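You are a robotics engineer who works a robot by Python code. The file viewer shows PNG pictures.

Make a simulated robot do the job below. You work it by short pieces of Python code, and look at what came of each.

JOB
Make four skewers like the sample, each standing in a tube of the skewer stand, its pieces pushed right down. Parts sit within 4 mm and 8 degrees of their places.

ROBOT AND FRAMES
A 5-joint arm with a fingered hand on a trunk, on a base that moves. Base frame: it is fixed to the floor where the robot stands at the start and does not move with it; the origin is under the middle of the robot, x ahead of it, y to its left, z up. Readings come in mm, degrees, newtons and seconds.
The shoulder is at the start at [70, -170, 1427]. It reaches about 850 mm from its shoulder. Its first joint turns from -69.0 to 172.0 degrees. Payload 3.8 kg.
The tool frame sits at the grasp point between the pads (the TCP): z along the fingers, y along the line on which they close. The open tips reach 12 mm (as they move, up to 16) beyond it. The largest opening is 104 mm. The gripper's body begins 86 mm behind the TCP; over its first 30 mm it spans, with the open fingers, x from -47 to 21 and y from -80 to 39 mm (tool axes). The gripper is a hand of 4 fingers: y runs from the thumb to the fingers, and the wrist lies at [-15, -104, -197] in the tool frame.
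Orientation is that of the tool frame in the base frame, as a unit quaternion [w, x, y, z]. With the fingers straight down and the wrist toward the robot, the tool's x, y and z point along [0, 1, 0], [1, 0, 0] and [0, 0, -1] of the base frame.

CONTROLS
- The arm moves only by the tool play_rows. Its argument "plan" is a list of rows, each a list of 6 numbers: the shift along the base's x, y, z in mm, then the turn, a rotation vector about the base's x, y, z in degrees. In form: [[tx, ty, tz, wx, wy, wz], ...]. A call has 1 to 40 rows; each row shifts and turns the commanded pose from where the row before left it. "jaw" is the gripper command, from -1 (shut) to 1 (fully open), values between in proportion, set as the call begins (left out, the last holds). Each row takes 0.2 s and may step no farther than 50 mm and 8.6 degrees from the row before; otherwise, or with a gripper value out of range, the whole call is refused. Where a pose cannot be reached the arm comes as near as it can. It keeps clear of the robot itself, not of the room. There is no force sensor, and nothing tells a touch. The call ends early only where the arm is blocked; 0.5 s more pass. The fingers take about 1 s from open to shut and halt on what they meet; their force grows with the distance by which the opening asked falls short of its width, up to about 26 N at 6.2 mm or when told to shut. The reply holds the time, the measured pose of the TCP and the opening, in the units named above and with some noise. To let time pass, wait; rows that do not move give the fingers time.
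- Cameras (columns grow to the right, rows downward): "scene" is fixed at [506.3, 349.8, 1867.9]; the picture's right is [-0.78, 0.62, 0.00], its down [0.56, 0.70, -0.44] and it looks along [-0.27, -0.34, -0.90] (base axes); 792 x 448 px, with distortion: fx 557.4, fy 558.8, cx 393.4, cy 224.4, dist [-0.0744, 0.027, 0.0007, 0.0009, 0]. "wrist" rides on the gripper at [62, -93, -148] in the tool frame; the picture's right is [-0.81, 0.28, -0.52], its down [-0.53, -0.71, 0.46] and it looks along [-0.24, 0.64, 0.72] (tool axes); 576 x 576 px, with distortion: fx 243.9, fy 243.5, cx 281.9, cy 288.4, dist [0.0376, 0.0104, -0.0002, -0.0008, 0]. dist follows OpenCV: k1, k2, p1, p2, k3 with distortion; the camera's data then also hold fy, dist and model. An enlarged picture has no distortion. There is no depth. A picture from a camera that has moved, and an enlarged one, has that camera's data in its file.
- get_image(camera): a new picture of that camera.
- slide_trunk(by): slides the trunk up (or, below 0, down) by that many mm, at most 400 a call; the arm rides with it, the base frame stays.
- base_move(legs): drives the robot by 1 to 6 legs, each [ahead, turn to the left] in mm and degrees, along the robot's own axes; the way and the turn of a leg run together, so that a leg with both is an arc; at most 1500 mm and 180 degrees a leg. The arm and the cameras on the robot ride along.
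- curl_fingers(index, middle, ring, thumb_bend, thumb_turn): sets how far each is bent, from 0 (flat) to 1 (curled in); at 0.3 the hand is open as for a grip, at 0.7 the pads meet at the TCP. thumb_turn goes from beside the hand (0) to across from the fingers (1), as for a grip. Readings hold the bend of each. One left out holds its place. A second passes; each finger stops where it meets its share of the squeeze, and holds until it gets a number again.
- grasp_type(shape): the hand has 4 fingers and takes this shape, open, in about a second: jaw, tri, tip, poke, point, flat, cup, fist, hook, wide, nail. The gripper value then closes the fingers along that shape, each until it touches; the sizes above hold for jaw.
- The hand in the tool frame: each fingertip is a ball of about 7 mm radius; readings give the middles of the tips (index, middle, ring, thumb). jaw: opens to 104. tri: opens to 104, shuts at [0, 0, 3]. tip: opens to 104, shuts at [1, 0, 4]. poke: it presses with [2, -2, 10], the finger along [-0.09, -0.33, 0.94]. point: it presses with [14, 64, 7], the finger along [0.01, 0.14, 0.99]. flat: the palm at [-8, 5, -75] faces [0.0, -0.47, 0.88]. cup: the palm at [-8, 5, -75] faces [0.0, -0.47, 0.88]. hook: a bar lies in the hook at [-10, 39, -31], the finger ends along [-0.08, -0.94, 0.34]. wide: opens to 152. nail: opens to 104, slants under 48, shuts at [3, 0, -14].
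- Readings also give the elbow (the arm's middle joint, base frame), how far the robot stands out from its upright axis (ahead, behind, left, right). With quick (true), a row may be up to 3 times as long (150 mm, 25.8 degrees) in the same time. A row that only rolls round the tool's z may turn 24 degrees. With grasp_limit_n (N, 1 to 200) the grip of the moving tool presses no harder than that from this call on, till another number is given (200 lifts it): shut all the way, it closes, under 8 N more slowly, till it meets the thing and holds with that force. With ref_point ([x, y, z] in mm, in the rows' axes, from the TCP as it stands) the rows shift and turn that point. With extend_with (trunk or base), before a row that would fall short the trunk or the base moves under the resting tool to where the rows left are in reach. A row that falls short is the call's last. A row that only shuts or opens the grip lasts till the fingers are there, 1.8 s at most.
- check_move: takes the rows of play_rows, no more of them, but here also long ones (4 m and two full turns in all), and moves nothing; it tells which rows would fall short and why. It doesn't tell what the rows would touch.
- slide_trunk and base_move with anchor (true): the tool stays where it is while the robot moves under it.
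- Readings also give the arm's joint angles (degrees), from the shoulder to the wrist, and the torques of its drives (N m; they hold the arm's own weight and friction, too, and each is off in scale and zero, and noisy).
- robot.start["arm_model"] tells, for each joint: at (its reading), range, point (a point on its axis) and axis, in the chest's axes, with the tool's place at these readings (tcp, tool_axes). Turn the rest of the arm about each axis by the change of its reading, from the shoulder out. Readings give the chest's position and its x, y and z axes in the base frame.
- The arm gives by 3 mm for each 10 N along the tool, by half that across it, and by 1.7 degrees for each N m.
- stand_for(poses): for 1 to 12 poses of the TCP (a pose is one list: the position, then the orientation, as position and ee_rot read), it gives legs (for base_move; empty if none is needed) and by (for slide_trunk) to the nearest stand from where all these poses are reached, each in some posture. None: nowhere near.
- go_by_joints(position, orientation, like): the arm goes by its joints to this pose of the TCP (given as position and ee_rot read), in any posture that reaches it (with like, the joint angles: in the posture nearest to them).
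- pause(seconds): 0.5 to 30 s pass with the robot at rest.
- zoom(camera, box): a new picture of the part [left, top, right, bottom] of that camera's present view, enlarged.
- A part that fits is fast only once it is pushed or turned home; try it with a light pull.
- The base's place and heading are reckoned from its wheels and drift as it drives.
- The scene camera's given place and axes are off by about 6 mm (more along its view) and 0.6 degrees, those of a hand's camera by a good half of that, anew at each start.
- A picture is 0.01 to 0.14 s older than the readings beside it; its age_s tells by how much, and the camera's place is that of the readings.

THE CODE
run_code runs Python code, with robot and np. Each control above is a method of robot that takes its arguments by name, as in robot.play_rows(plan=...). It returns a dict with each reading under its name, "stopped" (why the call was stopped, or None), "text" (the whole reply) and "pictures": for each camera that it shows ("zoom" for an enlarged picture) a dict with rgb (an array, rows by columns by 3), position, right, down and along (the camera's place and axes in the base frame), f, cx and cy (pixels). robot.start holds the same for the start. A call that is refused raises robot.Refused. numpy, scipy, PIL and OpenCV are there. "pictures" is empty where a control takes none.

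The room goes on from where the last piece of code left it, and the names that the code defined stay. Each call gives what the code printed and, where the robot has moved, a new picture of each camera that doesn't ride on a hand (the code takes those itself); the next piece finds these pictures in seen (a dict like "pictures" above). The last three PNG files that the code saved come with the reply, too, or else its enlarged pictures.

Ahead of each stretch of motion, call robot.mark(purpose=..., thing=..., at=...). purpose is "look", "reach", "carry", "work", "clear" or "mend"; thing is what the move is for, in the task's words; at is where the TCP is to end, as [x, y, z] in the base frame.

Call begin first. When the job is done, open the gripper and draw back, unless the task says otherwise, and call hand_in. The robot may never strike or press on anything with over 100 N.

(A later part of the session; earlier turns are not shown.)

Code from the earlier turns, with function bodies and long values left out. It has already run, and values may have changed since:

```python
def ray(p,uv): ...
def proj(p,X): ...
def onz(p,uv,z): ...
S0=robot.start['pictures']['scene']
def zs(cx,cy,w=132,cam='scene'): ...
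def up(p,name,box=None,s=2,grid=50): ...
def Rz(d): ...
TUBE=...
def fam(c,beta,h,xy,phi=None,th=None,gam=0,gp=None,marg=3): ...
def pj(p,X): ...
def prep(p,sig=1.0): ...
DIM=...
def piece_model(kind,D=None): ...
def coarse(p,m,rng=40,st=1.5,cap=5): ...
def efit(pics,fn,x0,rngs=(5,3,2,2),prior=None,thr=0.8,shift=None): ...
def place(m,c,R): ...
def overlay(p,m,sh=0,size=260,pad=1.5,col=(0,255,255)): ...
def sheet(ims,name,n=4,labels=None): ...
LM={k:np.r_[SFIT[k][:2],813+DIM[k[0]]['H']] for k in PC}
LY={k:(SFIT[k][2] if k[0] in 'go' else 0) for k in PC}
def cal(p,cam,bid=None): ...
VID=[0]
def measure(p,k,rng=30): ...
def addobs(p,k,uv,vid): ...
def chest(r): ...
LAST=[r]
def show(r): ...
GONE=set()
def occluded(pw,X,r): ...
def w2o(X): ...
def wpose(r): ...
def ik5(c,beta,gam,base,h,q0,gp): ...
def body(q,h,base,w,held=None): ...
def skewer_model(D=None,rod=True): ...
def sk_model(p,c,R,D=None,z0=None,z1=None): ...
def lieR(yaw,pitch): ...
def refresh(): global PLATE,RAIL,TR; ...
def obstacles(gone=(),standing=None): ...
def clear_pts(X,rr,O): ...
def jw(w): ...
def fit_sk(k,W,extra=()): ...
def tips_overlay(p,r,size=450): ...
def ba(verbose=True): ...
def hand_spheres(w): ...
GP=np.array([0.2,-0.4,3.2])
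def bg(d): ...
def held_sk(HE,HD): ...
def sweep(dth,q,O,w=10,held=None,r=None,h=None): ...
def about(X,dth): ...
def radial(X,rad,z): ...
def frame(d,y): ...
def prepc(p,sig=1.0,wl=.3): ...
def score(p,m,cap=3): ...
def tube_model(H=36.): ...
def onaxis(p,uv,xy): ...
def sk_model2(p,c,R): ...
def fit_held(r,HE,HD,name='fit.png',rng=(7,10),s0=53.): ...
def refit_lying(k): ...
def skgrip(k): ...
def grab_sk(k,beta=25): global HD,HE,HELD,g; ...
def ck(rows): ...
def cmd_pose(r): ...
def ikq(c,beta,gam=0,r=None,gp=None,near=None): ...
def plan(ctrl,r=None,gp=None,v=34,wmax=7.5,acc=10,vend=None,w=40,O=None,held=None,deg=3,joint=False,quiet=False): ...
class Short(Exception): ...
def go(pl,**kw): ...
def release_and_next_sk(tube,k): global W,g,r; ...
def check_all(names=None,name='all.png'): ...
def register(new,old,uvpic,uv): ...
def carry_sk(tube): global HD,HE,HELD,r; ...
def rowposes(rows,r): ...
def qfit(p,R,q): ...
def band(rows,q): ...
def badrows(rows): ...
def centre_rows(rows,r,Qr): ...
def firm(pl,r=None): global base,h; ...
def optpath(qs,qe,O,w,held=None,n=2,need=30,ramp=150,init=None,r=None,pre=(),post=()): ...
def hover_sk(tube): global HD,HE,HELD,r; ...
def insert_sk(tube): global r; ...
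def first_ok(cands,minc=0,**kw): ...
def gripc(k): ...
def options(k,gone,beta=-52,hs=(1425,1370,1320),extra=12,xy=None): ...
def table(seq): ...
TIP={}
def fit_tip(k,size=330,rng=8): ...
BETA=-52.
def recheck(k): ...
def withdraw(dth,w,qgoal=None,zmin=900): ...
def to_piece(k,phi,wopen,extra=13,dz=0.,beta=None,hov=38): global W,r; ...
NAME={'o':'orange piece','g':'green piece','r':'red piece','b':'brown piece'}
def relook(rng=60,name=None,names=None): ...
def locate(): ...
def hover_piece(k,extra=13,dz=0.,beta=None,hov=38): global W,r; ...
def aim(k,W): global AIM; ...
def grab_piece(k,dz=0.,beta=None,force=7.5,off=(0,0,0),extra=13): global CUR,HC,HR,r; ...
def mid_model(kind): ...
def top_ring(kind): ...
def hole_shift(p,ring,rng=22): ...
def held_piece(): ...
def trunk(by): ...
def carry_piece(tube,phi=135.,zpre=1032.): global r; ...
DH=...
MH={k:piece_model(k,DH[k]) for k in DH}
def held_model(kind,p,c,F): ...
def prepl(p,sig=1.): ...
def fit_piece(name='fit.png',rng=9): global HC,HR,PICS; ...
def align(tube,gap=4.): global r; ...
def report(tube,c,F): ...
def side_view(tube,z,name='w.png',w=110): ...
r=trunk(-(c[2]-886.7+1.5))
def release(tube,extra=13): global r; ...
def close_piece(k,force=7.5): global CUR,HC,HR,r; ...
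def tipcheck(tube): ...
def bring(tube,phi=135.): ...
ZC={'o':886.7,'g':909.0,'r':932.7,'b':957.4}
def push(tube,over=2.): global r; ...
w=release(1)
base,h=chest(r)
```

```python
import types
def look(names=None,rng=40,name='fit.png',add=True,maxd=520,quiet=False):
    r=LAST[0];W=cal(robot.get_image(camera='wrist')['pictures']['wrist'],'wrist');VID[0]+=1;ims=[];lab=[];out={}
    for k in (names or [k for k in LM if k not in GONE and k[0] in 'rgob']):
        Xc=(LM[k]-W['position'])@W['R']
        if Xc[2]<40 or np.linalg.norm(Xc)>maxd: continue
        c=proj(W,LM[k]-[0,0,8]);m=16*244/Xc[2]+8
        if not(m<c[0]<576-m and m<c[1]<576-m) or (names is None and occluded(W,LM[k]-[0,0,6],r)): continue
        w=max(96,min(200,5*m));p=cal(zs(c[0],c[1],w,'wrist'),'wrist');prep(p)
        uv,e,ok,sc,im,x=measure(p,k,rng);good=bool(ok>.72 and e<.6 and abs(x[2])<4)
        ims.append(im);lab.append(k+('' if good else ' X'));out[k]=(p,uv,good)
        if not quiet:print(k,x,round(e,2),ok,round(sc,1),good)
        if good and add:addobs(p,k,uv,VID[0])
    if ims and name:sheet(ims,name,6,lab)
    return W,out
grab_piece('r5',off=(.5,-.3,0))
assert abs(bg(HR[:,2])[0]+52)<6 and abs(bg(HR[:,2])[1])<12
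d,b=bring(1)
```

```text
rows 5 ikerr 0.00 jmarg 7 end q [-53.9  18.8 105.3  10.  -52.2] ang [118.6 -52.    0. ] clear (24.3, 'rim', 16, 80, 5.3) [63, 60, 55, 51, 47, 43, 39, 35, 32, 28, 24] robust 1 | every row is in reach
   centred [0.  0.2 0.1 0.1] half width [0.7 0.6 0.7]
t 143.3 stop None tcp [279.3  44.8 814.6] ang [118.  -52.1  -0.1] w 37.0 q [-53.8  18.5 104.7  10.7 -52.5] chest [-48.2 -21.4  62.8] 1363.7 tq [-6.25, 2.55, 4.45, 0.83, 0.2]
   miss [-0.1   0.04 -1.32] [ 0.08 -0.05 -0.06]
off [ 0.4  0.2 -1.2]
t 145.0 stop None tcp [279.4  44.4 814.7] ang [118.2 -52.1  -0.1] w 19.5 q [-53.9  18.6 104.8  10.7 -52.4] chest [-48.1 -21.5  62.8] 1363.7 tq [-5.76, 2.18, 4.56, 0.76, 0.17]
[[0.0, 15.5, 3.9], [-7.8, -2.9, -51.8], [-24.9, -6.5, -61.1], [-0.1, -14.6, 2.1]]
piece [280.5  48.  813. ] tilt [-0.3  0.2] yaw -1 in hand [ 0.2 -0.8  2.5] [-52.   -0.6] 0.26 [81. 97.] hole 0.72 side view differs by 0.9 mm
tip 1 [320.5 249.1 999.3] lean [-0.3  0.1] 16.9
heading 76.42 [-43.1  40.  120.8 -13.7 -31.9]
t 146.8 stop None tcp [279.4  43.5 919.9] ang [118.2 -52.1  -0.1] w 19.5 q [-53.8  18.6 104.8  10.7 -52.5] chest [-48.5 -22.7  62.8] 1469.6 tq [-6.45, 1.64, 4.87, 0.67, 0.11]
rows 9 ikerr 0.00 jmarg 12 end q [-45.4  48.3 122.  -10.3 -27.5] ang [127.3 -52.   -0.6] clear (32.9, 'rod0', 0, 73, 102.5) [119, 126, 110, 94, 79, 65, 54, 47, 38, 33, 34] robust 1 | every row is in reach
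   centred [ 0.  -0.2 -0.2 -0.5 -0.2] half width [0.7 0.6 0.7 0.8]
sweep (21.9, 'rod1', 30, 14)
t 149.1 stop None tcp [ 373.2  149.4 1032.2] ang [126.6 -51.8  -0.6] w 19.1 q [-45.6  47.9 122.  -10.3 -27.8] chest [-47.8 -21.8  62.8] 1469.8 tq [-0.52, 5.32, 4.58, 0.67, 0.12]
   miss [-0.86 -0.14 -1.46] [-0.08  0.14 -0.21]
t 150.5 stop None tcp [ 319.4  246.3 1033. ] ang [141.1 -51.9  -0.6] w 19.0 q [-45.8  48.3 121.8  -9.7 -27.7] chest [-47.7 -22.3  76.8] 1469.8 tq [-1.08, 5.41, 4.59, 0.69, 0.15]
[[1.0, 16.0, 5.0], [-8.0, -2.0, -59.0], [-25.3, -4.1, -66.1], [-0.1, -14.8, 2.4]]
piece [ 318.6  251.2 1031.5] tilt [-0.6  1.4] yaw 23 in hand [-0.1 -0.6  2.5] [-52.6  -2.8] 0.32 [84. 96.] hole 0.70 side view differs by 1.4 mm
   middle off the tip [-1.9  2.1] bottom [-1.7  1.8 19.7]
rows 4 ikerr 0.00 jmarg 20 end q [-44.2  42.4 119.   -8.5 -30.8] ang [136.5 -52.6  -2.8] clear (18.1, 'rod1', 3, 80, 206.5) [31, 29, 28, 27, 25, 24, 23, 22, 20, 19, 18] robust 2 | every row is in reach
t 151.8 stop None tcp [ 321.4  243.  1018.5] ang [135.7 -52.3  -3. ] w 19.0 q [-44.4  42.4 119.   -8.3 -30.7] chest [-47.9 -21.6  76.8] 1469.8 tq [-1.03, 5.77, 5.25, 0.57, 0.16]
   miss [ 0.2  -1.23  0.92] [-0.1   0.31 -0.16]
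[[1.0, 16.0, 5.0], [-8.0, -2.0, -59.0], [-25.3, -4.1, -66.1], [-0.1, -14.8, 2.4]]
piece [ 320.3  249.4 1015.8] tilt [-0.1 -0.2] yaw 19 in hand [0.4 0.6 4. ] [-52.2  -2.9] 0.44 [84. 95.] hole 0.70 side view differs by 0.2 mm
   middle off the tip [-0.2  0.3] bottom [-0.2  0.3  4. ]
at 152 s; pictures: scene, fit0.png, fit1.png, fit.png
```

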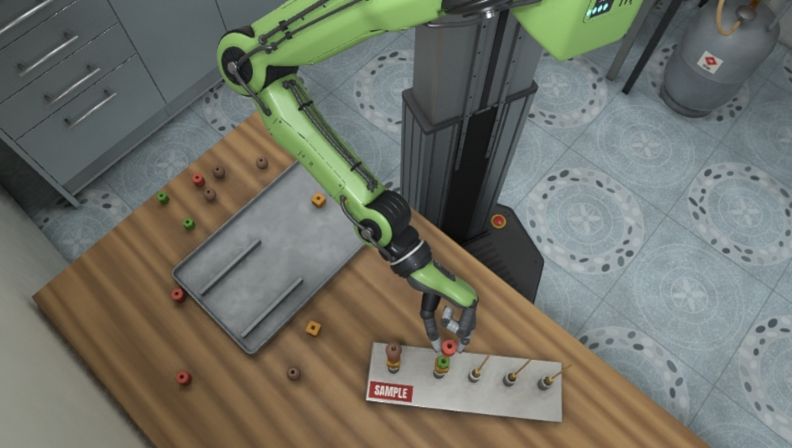

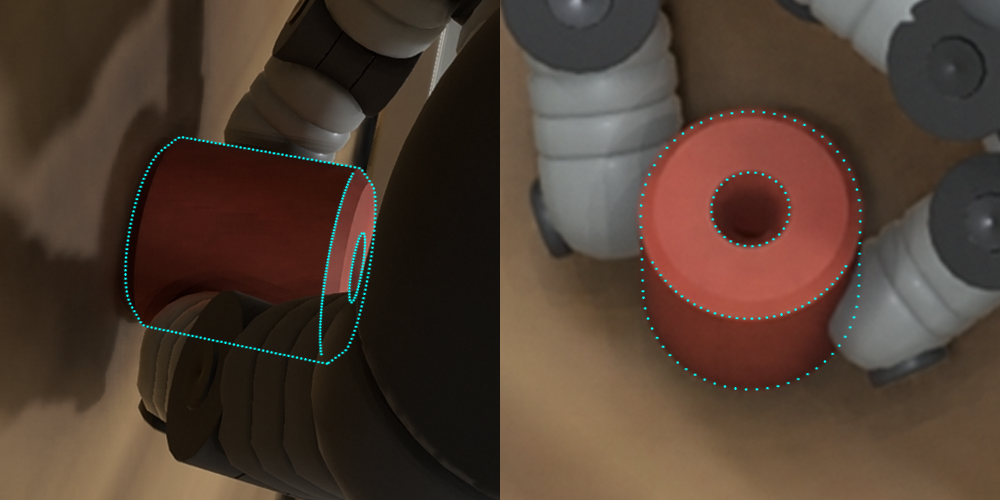

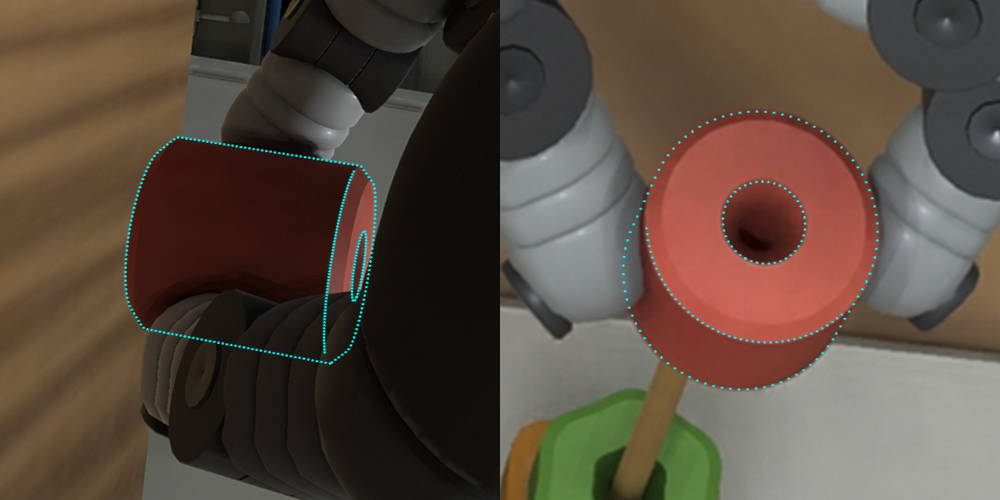

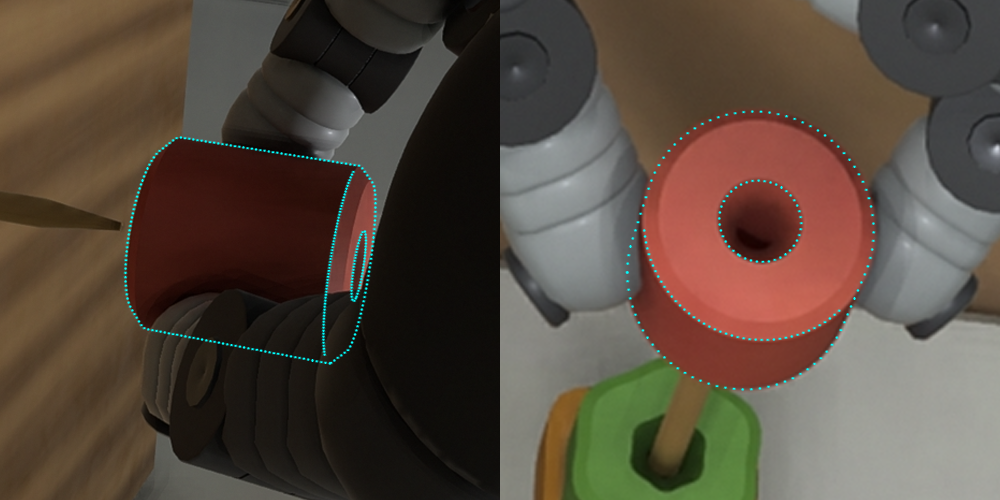

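```python
c=push(1)
```

```text
t 153.1 stop None tcp [321.1 245.4 934.3] ang [135.8 -52.4  -3.1] w 21.9 q [-44.3  42.6 119.2  -8.4 -30.6] chest [-47.  -21.5  76.8] 1386.4 tq [-1.92, 5.3, 4.38, 0.21, 0.29]
[[-0.2, 16.1, 3.2], [-8.0, -2.0, -59.0], [-25.3, -4.1, -66.1], [1.8, -16.3, 2.3]]
piece [320.4 249.5 933.5] tilt [0.9 0.1] yaw 20 in hand [-0.3 -1.1  1.6] [-53.1  -2. ] 0.31 [80. 89.] hole 0.57 side view differs by 0.6 mm
at 153 s; pictures: scene, fit.png, w.png
```

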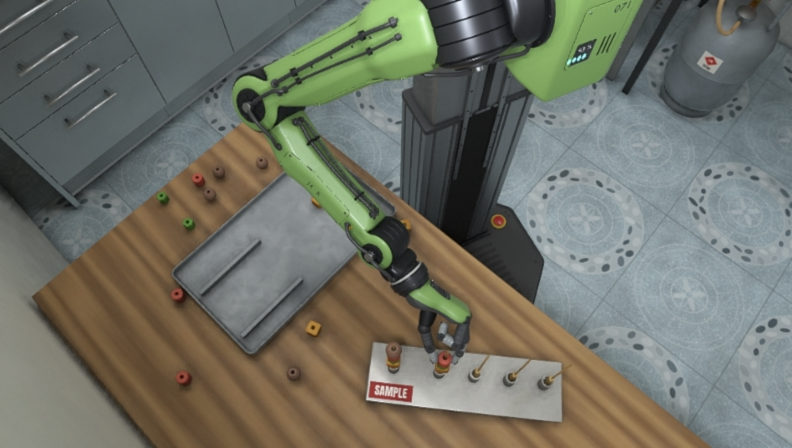

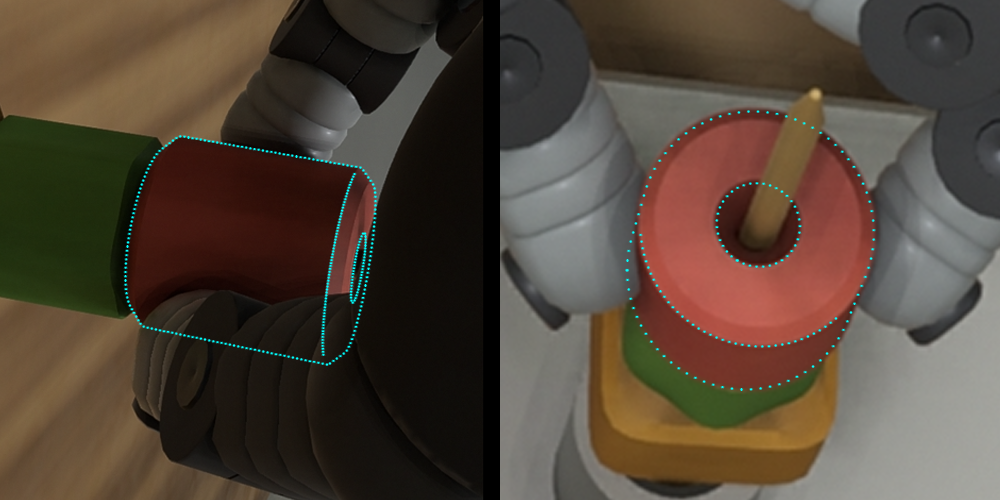

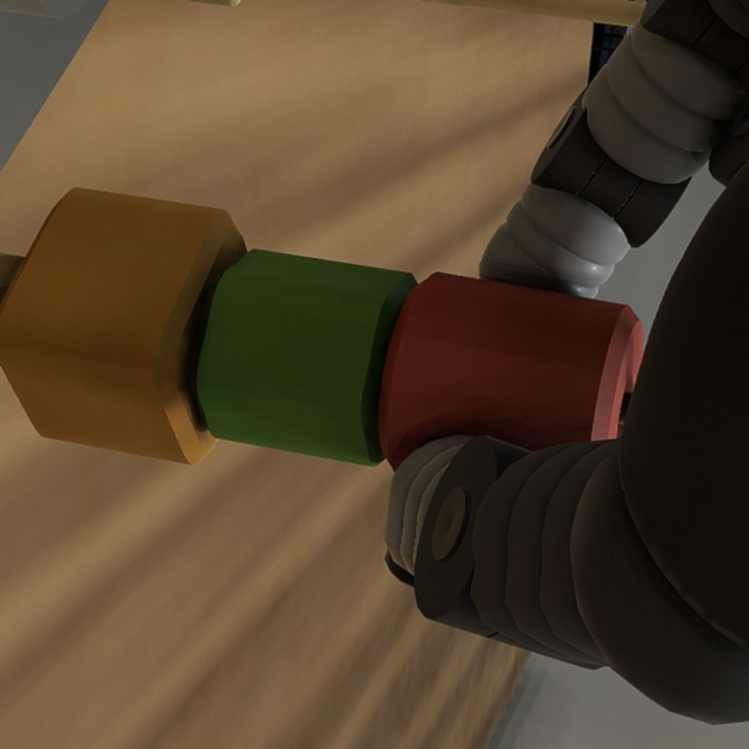

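```python
w=release(1);assert recheck('b4')
to_piece('b4',113,w)
```

```text
t 154.4 stop None tcp [321.5 244.6 933.4] ang [135.8 -52.4  -3.1] w 38.5 q [-44.4  42.5 119.   -8.3 -30.6] chest [-47.2 -21.3  76.8] 1386.7 tq [-1.03, 5.86, 4.99, 0.64, 0.16]
scene b4 [0.1 0.  0. ] 0.94 2.6
[(np.float64(112.56), np.float64(65.18), array([-30.6,  41.3,  74.1,  17.4, -24.1]))]
withdraw -4 410 906.27729011353 [-51.5  39.9 116.8  -0.7 -37.5] sweep (33.4, 'stack1', 0, 0) (3.8, 'stack1', 3, 2, 97.8) [4, 4, 6, 9, 12, 15, 18, 20, 24, 28, 33] 1
   centred [ 0.  -0.2 -0.1 -0.2] half width [0.7 0.7 0.7]
t 155.8 stop None tcp [298.8 192.  907.4] ang [142.9 -52.1   0.4] w 38.7 q [-51.7  40.3 116.7  -0.4 -37.6] chest [-47.3 -21.4  76.8] 1386.7 tq [-3.42, 4.28, 5.09, 0.56, 0.15]
   miss [-0.58 -1.25 -1.01] [-0.04 -0.29  0.6 ]
t 157.1 stop None tcp [334.2 120.7 907.4] ang [131.5 -52.    0.3] w 38.7 q [-51.7  40.3 116.8  -0.4 -37.7] chest [-47.1 -21.   65.5] 1386.7 tq [-2.66, 4.09, 4.93, 0.58, 0.17]
seen []
rows 10 ikerr 0.00 jmarg 14 end q [-36.7  49.6  79.1  21.6 -20.3] ang [121.5 -52.    0. ] clear (20.1, 'b4', 3, 73, 42.5) [55, 43, 34, 30, 34, 41, 40, 39, 25, 20, 23] robust 1 | every row is in reach
rows 10 ikerr 0.00 jmarg 14 end q [-36.7  49.6  79.1  21.6 -20.3] ang [121.5 -52.    0. ] clear (23.3, 'b4', 3, 80, 43.0) [55, 48, 43, 40, 42, 45, 53, 49, 43, 35, 23] robust 1 | every row is in reach
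   centred [ 0.  -0.3 -0.3 -0.3 -0.1] half width [0.7 0.7 0.8 0.9]
t 159.9 stop None tcp [531.   74.6 852.7] ang [120.9 -51.8  -0.3] w 42.0 q [-36.9  49.8  79.1  21.9 -20.1] chest [-47.2 -21.4  65.5] 1386.7 tq [-0.35, 9.46, 2.64, 0.49, 0.17]
   miss [-1.54 -0.7  -0.88] [0.08 0.28 0.15]
[[-0.3, 27.0, 4.1], [-9.6, -4.0, -47.3], [-25.0, -6.4, -55.5], [-0.2, -27.9, 2.9]]
seen [('o2', True), ('b4', True)]
base [-1.17  1.54  0.43] res 1.6
wrist b4 [-1.2 -0.7  0. ] [-1.9 -6.2  1.7] 0.76
scene b4 [0.1 0.1 0. ] 0.89 2.3
at 160 s; pictures: scene, look.png, fit.png
```

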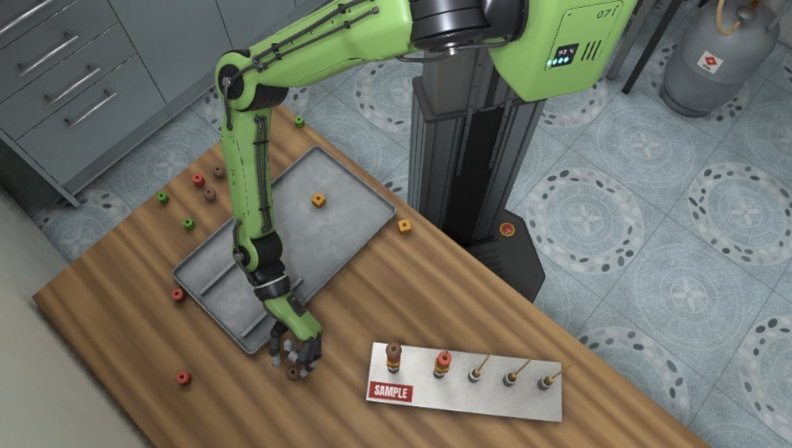

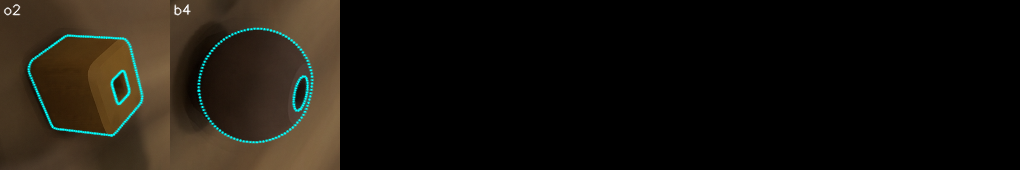

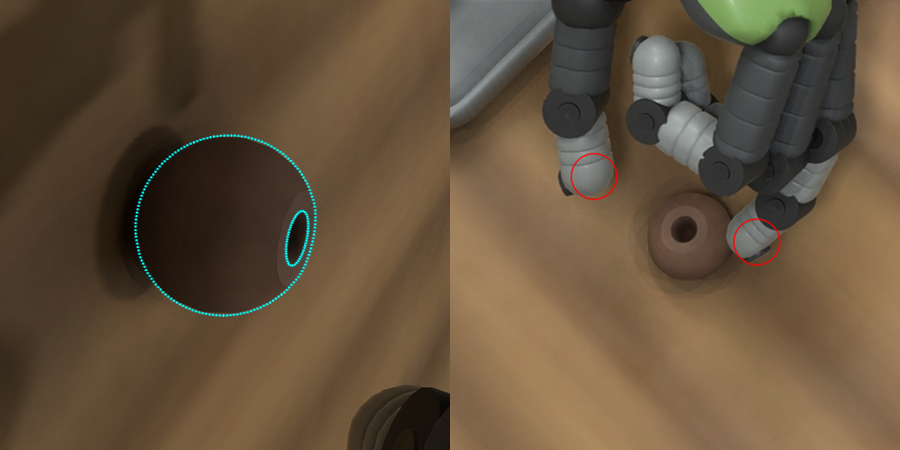

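```python
def finger_offset(name='fit.png'):
    r=LAST[0];P_,R_=wpose(r);f=np.array(r['fingertips']);X=[P_+R_@f[0],P_+R_@f[3]];p=prepl(cal(zs(*proj(S0,P_),110),'scene'),1.2);v=P_-p['position'];v/=np.linalg.norm(v)
    pr=lambda a:(a-v*(a@v))/np.linalg.norm(a-v*(a@v));y=pr(R_[:,1]);z=R_[:,2]-y*(R_[:,2]@y);z=pr(z)
    def fn(x,j=0):
        L=[]
        for Xi,s,rad,a0 in ((X[0],-1,6.8,5),(X[1],1,7.5,-15)):
            t=np.radians(np.linspace(a0,a0+115,12));A=Xi+np.r_[x[:2],0]-s*y*x[2]+rad*(np.cos(t)[:,None]*z+np.sin(t)[:,None]*s*y);L+=[A[:6],A[5:]]
        return np.zeros((0,3)),L
    best=(-1,)
    for o in (-1,0,1):
        s,sc=coarse(p,fn([0,0,o]),rng=14,st=1.,cap=3)
        if sc>best[0]:best=(sc,s,o)
    d=onz(p,pj(p,P_)[0]+best[1],P_[2])-P_;x,e,ok=efit([p],fn,np.r_[d[:2],best[2]],rngs=(2,2),prior=lambda x:x[2:]*1.)
    print('fingers off the readings',x,round(e,2),ok);im=overlay(p,fn(x),size=500,pad=2.)
    if name:sheet([im],name,1)
    return np.r_[x[:2],0],im
FO,_=finger_offset()
```

```text
fingers off the readings [ 0.5 -3.1 -0.4] 0.19 [np.float64(1.0)]
at 160 s; pictures: fit.png
```

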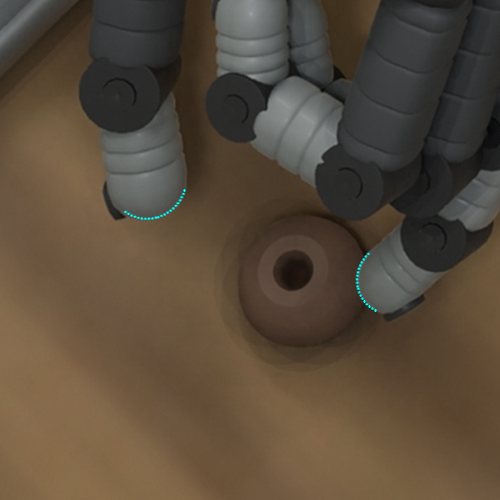

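```python
def hand_offset(k,name='fit.png'):
    "true hand minus its reading, from the fingertips (top view) and the piece (hand camera)"
    W=cal(robot.get_image(camera='wrist')['pictures']['wrist'],'wrist');p=prepl(cal(zs(*proj(W,LM[k]-[0,0,10]),96,'wrist'),'wrist'),1.2)
    kind=k[0];c=np.r_[LM[k][:2],LM[k][2]-DIM[kind]['H']/2];F=Rz(LY[k]);m=place(held_model(kind,p,c,F),c,F);s,_=coarse(p,m,rng=36,cap=2.5)
    x,e,ok=efit([p],lambda x,j:m,s,rngs=(4,3,2),shift=lambda x,j:x,thr=.5);o,v=ray(p,pj(p,c)[0]+x)
    FO,im=finger_offset(None);P_=wpose(LAST[0])[0];vs=(P_-S0['position']);vs/=np.linalg.norm(vs)
    Mw=np.eye(3)-np.outer(v,v);Ms=np.eye(3)-np.outer(vs,vs)
    d=np.linalg.lstsq(np.vstack([Mw/.4,Ms/.7,np.eye(3)/[4,4,1.5]]),np.r_[Mw@(c-o)/.4,Ms@FO/.7,0,0,0],rcond=None)[0]
    print('hand offset',d,'wrist res',np.linalg.norm(Mw@(c-o-d)).round(1),'scene res',np.linalg.norm(Ms@(FO-d)).round(1),ok);sheet([overlay(p,m,x,size=500,pad=2.2),im],name,2);return d
def aim(k,W):
    global AIM
    recheck(k);AIM=hand_offset(k)
AIM=hand_offset('b4');grab_piece('b4',off=-AIM,dz=-.3)
```

```text
fingers off the readings [ 0.5 -3.1 -0.4] 0.25 [np.float64(1.0)]
hand offset [-0.3 -2.   1.5] wrist res 0.3 scene res 1.0 [np.float64(0.75)]
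rows 5 ikerr 0.00 jmarg 29 end q [-30.3  41.1  73.3  17.8 -24.1] ang [113. -52.  -0.] clear (19.6, 'rail', 16, 80, 3.1) [57, 54, 51, 47, 43, 40, 36, 31, 27, 23, 20] robust 2 | every row is in reach
t 161.2 stop None tcp [534.7  76.8 814.6] ang [113.1 -52.    0.2] w 42.0 q [-30.5  41.6  73.5  17.9 -24. ] chest [-47.2 -21.3  65.5] 1386.7 tq [-0.01, 8.97, 2.9, 0.5, 0.17]
   miss [ 1.19 -0.27  0.87] [-0.13 -0.06  0.3 ]
off [ 1.7 -0.1  1. ]
t 163.1 stop None tcp [534.6  76.5 814.7] ang [113.1 -52.1   0.2] w 24.7 q [-30.6  41.7  73.5  17.9 -23.9] chest [-47.3 -21.4  65.5] 1386.7 tq [-0.07, 8.82, 2.95, 0.54, 0.17]
[[0.0, 17.8, 3.1], [-9.4, -4.0, -52.3], [-25.0, -7.2, -59.6], [0.6, -16.6, 2.7]]
piece [533.9  80.  811.6] tilt [-0.3 -1. ] yaw -11 in hand [ 2.4 -2.8  2. ] [-51.4   1.5] 0.28 [81. 88.] hole 0.75 side view differs by 0.5 mm
at 163 s; pictures: scene, fit.png, fit0.png
```

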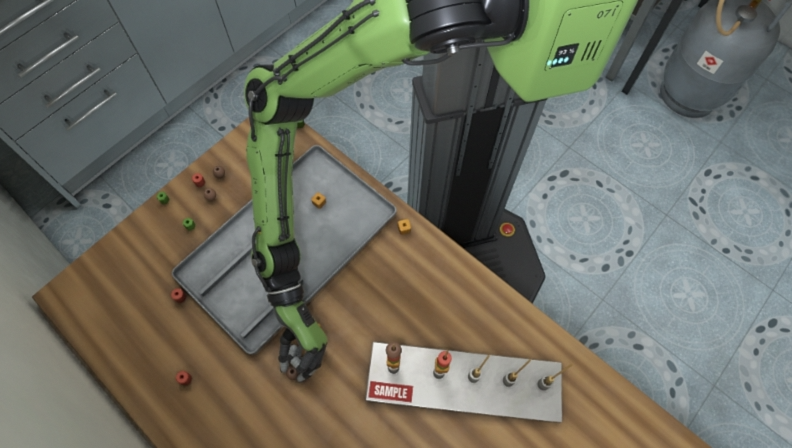

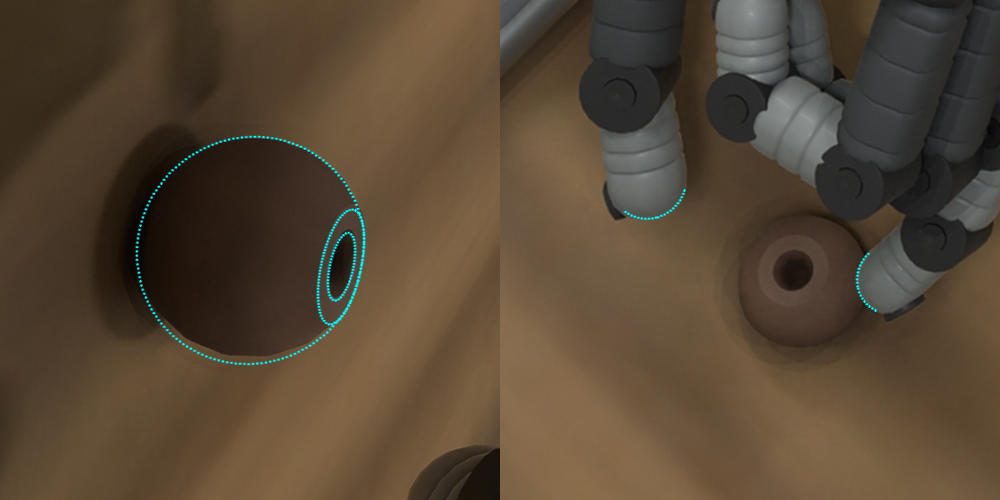

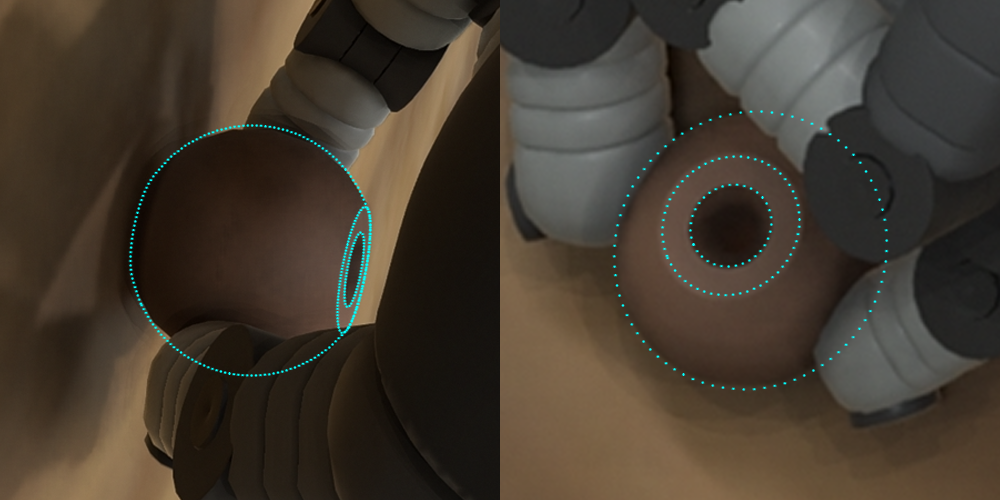

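```python
DH['b'].update(af=26.6,H=23.4);MH['b']=piece_model('b',DH['b'])
d,b=bring(1)
```

```text
tip 1 [320.4 249.2 999.3] lean [-0.4  0.2] 21.0
heading 76.53 [-42.2  38.9 122.3 -17.9 -32.4]
t 164.7 stop None tcp [534.3  76.9 897.6] ang [113.3 -52.    0.5] w 23.7 q [-30.6  41.8  73.6  17.8 -23.8] chest [-47.9 -20.9  65.5] 1467.9 tq [-0.71, 9.42, 3.27, 0.48, 0.21]
rows 11 ikerr 0.00 jmarg 21 end q [-45.5  49.2 123.5 -13.1 -27.1] ang [131.4 -51.4   1.5] clear (1.5, 'rod0', 1, 61, 78.5) [90, 91, 75, 58, 41, 26, 17, 6, 3, 12, 26] robust 2 | every row is in reach
rows 13 ikerr 0.00 jmarg 21 end q [-45.5  49.2 123.5 -13.1 -27.1] ang [131.4 -51.4   1.5] clear (26.1, 'rod0', 30, 80, 78.5) [90, 78, 56, 40, 38, 49, 61, 54, 46, 35, 26] robust 2 | every row is in reach
sweep (21.9, 'rod1', 30, 11)
t 167.8 stop None tcp [ 364.7  170.1 1035.4] ang [131.  -51.4   1.7] w 23.7 q [-45.4  49.  123.6 -13.3 -27.2] chest [-46.9 -21.1  65.5] 1467.6 tq [-1.13, 5.97, 4.51, 0.68, 0.13]
   miss [-1.38 -0.62  0.36] [-0.08 -0.13 -0.17]
t 169.1 stop None tcp [ 322.4  246.1 1036.2] ang [142.1 -51.4   1.6] w 23.7 q [-45.4  49.  123.6 -13.3 -27.2] chest [-48.1 -22.7  76.6] 1468.7 tq [-0.07, 5.51, 4.55, 0.68, 0.15]
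[[0.0, 17.8, 3.1], [-8.6, -2.5, -58.3], [-24.6, -5.2, -65.1], [-0.2, -17.2, 3.4]]
piece [ 319.6  249.7 1032.9] tilt [-0.6  0.1] yaw 17 in hand [ 2.8 -0.7  1.8] [-51.1   0.7] 0.31 [75. 91.] hole 0.71 side view differs by 0.8 mm
   middle off the tip [-0.8  0.5] bottom [-0.7  0.5 21.9]
rows 4 ikerr 0.00 jmarg 21 end q [-42.5  40.3 121.9 -16.8 -30.9] ang [134.9 -51.1   0.7] clear (20.6, 'rod1', 3, 80, 207.8) [36, 34, 32, 31, 29, 28, 26, 25, 23, 22, 21] robust 2 | every row is in reach
t 170.2 stop None tcp [ 322.2  245.9 1017.9] ang [134.6 -51.3   0.9] w 23.7 q [-42.7  40.  122.  -16.8 -31.5] chest [-48.4 -21.6  76.5] 1468.2 tq [-1.41, 5.74, 5.1, 0.7, 0.2]
   miss [-1.15  0.32 -0.69] [ 0.05 -0.18 -0.01]
[[0.0, 17.8, 3.1], [-8.6, -2.5, -58.3], [-24.6, -5.2, -65.1], [-0.2, -17.2, 3.4]]
piece [ 320.9  249.5 1015.3] tilt [-0.2  0.2] yaw 9 in hand [ 1.5 -1.8  2.3] [-51.3   0.4] 0.28 [76. 90.] hole 0.72 side view differs by 0.2 mm
   middle off the tip [0.5 0.3] bottom [0.5 0.3 4.3]
at 170 s; pictures: scene, fit1.png, fit.png
```

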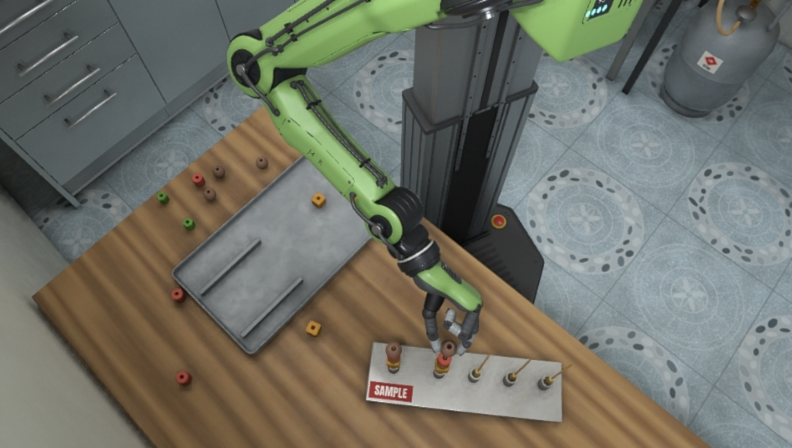

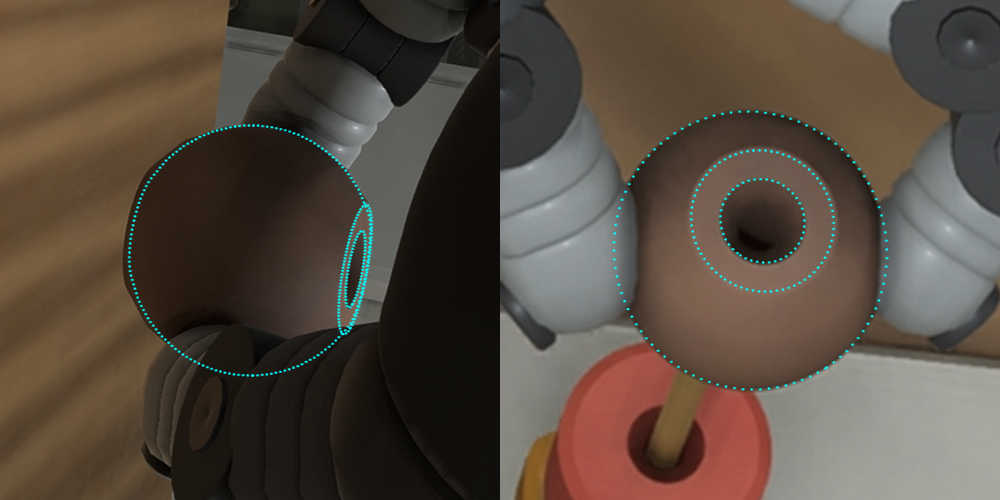

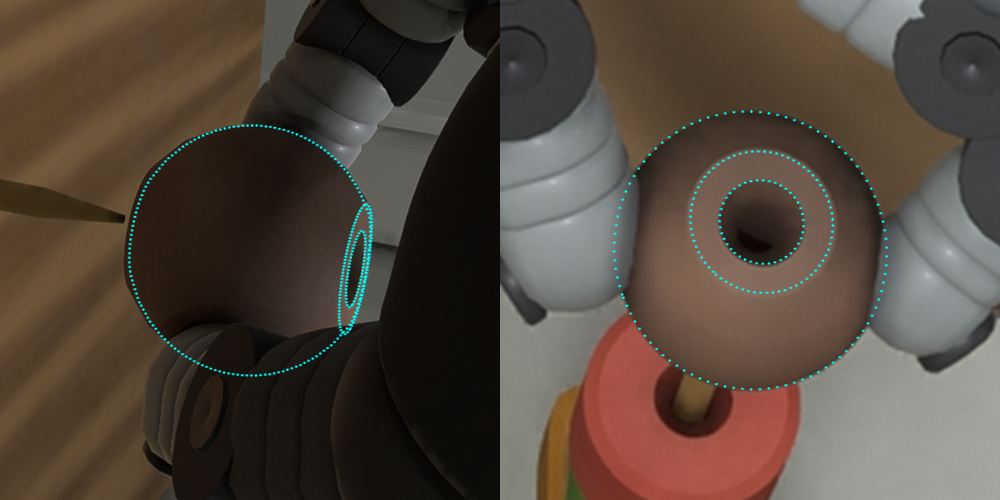

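```python
c=push(1,2.5)
```

```text
t 171.5 stop None tcp [321.7 248.1 959.8] ang [134.6 -51.4   0.6] w 23.7 q [-42.6  40.1 122.3 -17.  -31.4] chest [-47.9 -21.7  76.5] 1407.6 tq [-2.4, 4.54, 3.71, 0.21, 0.21]
[[0.0, 17.8, 3.1], [-8.6, -2.5, -58.3], [-24.6, -5.2, -65.1], [-1.4, -17.4, 1.8]]
piece [320.3 251.2 958.6] tilt [-0.3  0.7] yaw 9 in hand [ 0.7 -2.1  1.1] [-51.6  -0.5] 0.32 [78. 95.] hole 0.54 side view differs by 1.0 mm
at 171 s; pictures: scene, fit.png, w.png
```

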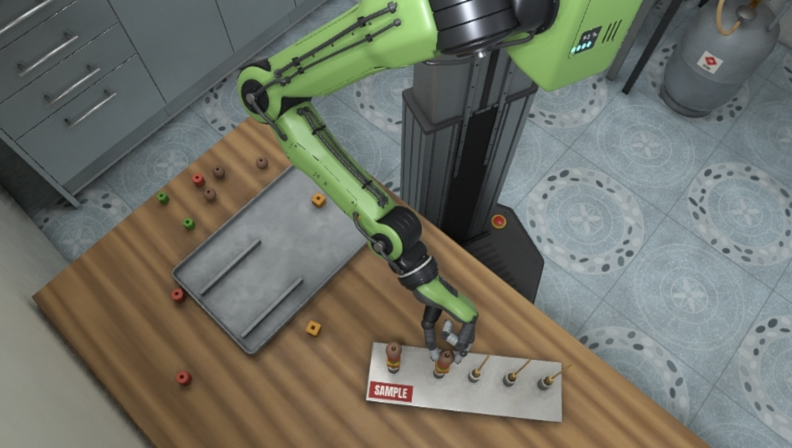

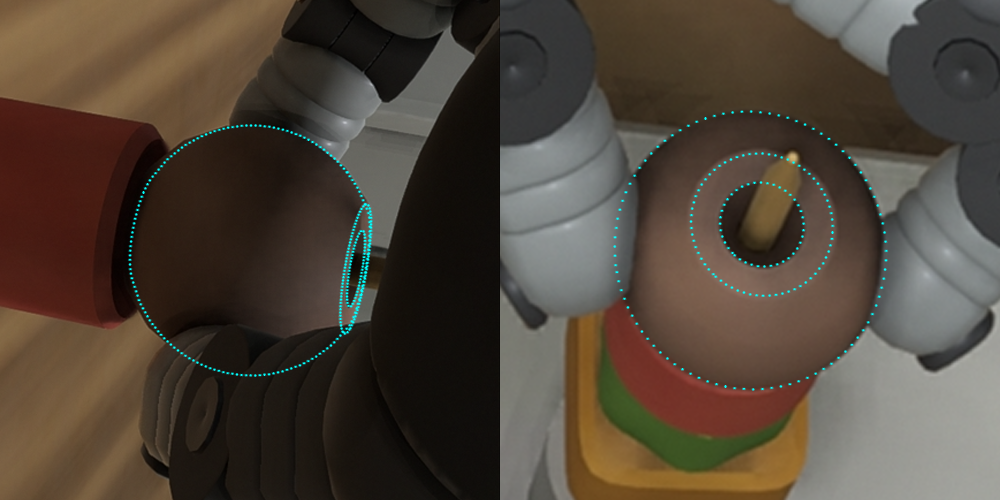

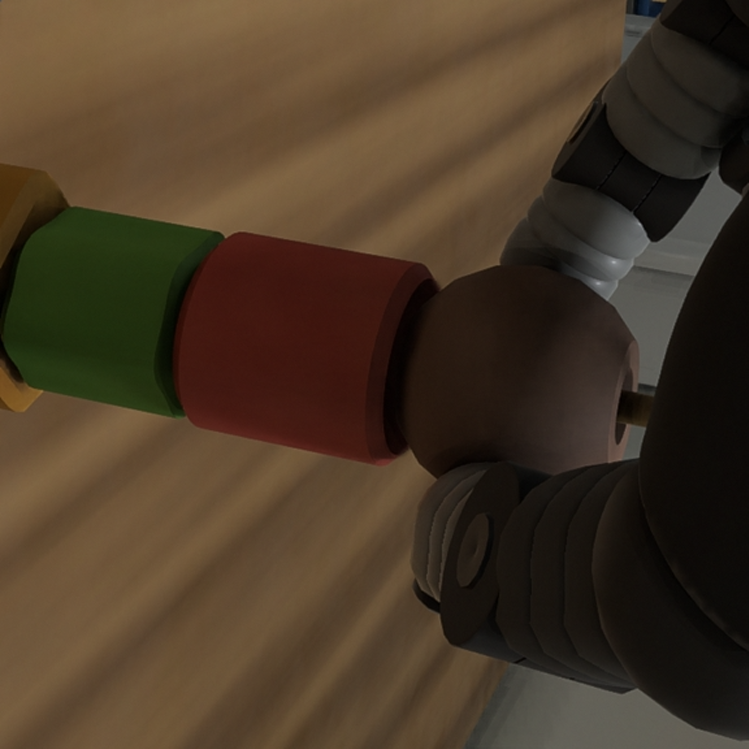

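```python
w=release(1);assert recheck('o2')
to_piece('o2',LY['o2']+90,w)
```

```text
t 173.4 stop None tcp [322.6 245.5 956.1] ang [134.8 -51.3   0.9] w 41.4 q [-42.7  40.1 122.1 -16.9 -31.4] chest [-47.5 -21.4  76.5] 1407.6 tq [-1.04, 5.17, 5.11, 0.61, 0.15]
scene o2 [0.1 0.1 0. ] 1.0 4.2
[(np.float64(116.63), np.float64(63.42), array([-38. ,  35.9,  77. ,  23.3, -32.8]))]
withdraw -4 410 928.9469619015435 [-51.4  39.9 117.3  -1.2 -37.4] sweep (34.2, 'stack1', 0, 0) (4.9, 'stack1', 3, 0, 120.5) [5, 6, 7, 10, 13, 15, 18, 20, 24, 28, 34] 1
   centred [0.  0.2 0.2 0. ] half width [0.7 0.7 0.7]
t 174.9 stop None tcp [299.4 194.8 933.5] ang [141.4 -51.7  -0. ] w 41.7 q [-51.2  40.  117.7  -2.1 -37.1] chest [-48.4 -21.1  76.5] 1408.5 tq [-3.01, 5.05, 5.12, 0.58, 0.19]
   miss [0.2  1.86 2.43] [-0.23  0.18 -0.32]
t 175.9 stop None tcp [338.4 108.8 932.6] ang [128.1 -51.7   0.1] w 41.7 q [-51.3  40.  117.8  -2.1 -37. ] chest [-48.9 -23.1  63.3] 1409.0 tq [-2.57, 4.94, 4.79, 0.74, 0.15]
seen []
rows 8 ikerr 0.00 jmarg 15 end q [-43.3  43.3  83.5  24.3 -29.8] ang [123.9 -52.    0. ] clear (22.6, 'o2', 3, 79, 41.9) [57, 54, 53, 55, 59, 62, 49, 38, 31, 25, 23] robust 1 | every row is in reach
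   centred [ 0.  -0.3 -0.2 -0.2 -0.2] half width [0.7 0.7 0.7 0.8]
t 177.9 stop None tcp [456.6  29.  851.7] ang [123.9 -52.   -0.1] w 38.1 q [-43.6  43.6  83.2  24.9 -29.6] chest [-47.7 -21.   63.3] 1408.5 tq [-1.92, 6.81, 2.84, 0.51, 0.12]
   miss [ 1.83  0.31 -0.79] [0.01 0.05 0.39]
[[-0.1, 25.4, 4.2], [-9.1, -3.8, -47.0], [-24.9, -7.4, -54.8], [0.1, -25.8, 2.9]]
seen [('o2', True)]
base [-1.59  1.27  0.32] res 0.2
scene o2 [0.1 0.1 0. ] 0.92 3.6
fingers off the readings [-0.3 -3.  -0.2] 0.26 [np.float64(1.0)]
hand offset [-0.8 -2.2  1.2] wrist res 0.2 scene res 0.7 [np.float64(0.97)]
at 178 s; pictures: scene, look.png, fit.png
```

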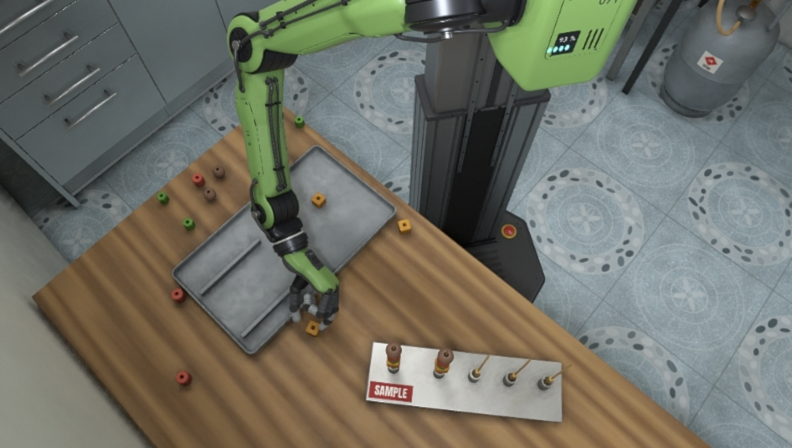

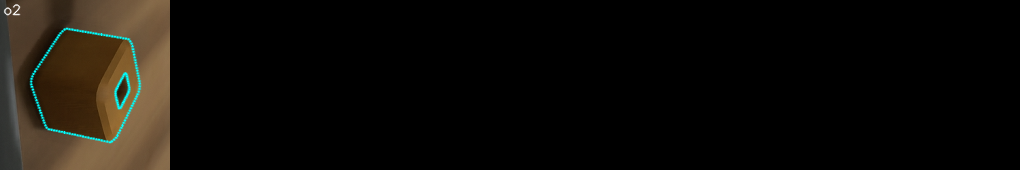

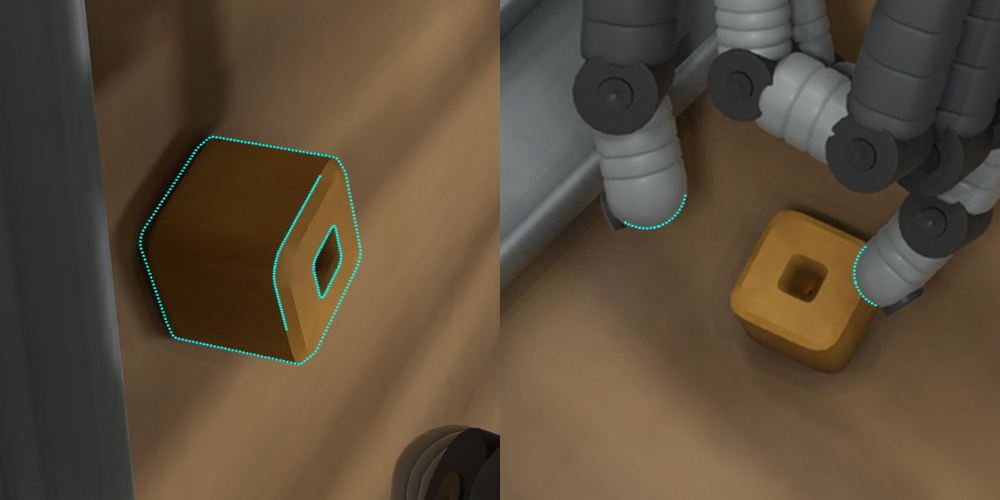

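```python
old=TIP[1].copy();im=fit_tip(1,500,rng=12)
p=zs(418,358,100);up(p,'z.png',s=1.5)
W=cal(robot.get_image(camera='wrist')['pictures']['wrist'],'wrist');pw=cal(zs(*proj(W,np.r_[(TUBE[1]+TUBE[0])/2,900]),150,'wrist'),'wrist');up(pw,'w.png',s=1.5,grid=0)
```

```text
tip 1 [320.4 249.3 999.3] lean [-0.5  0.4] 18.4
at 178 s; pictures: z.png, w.png
```

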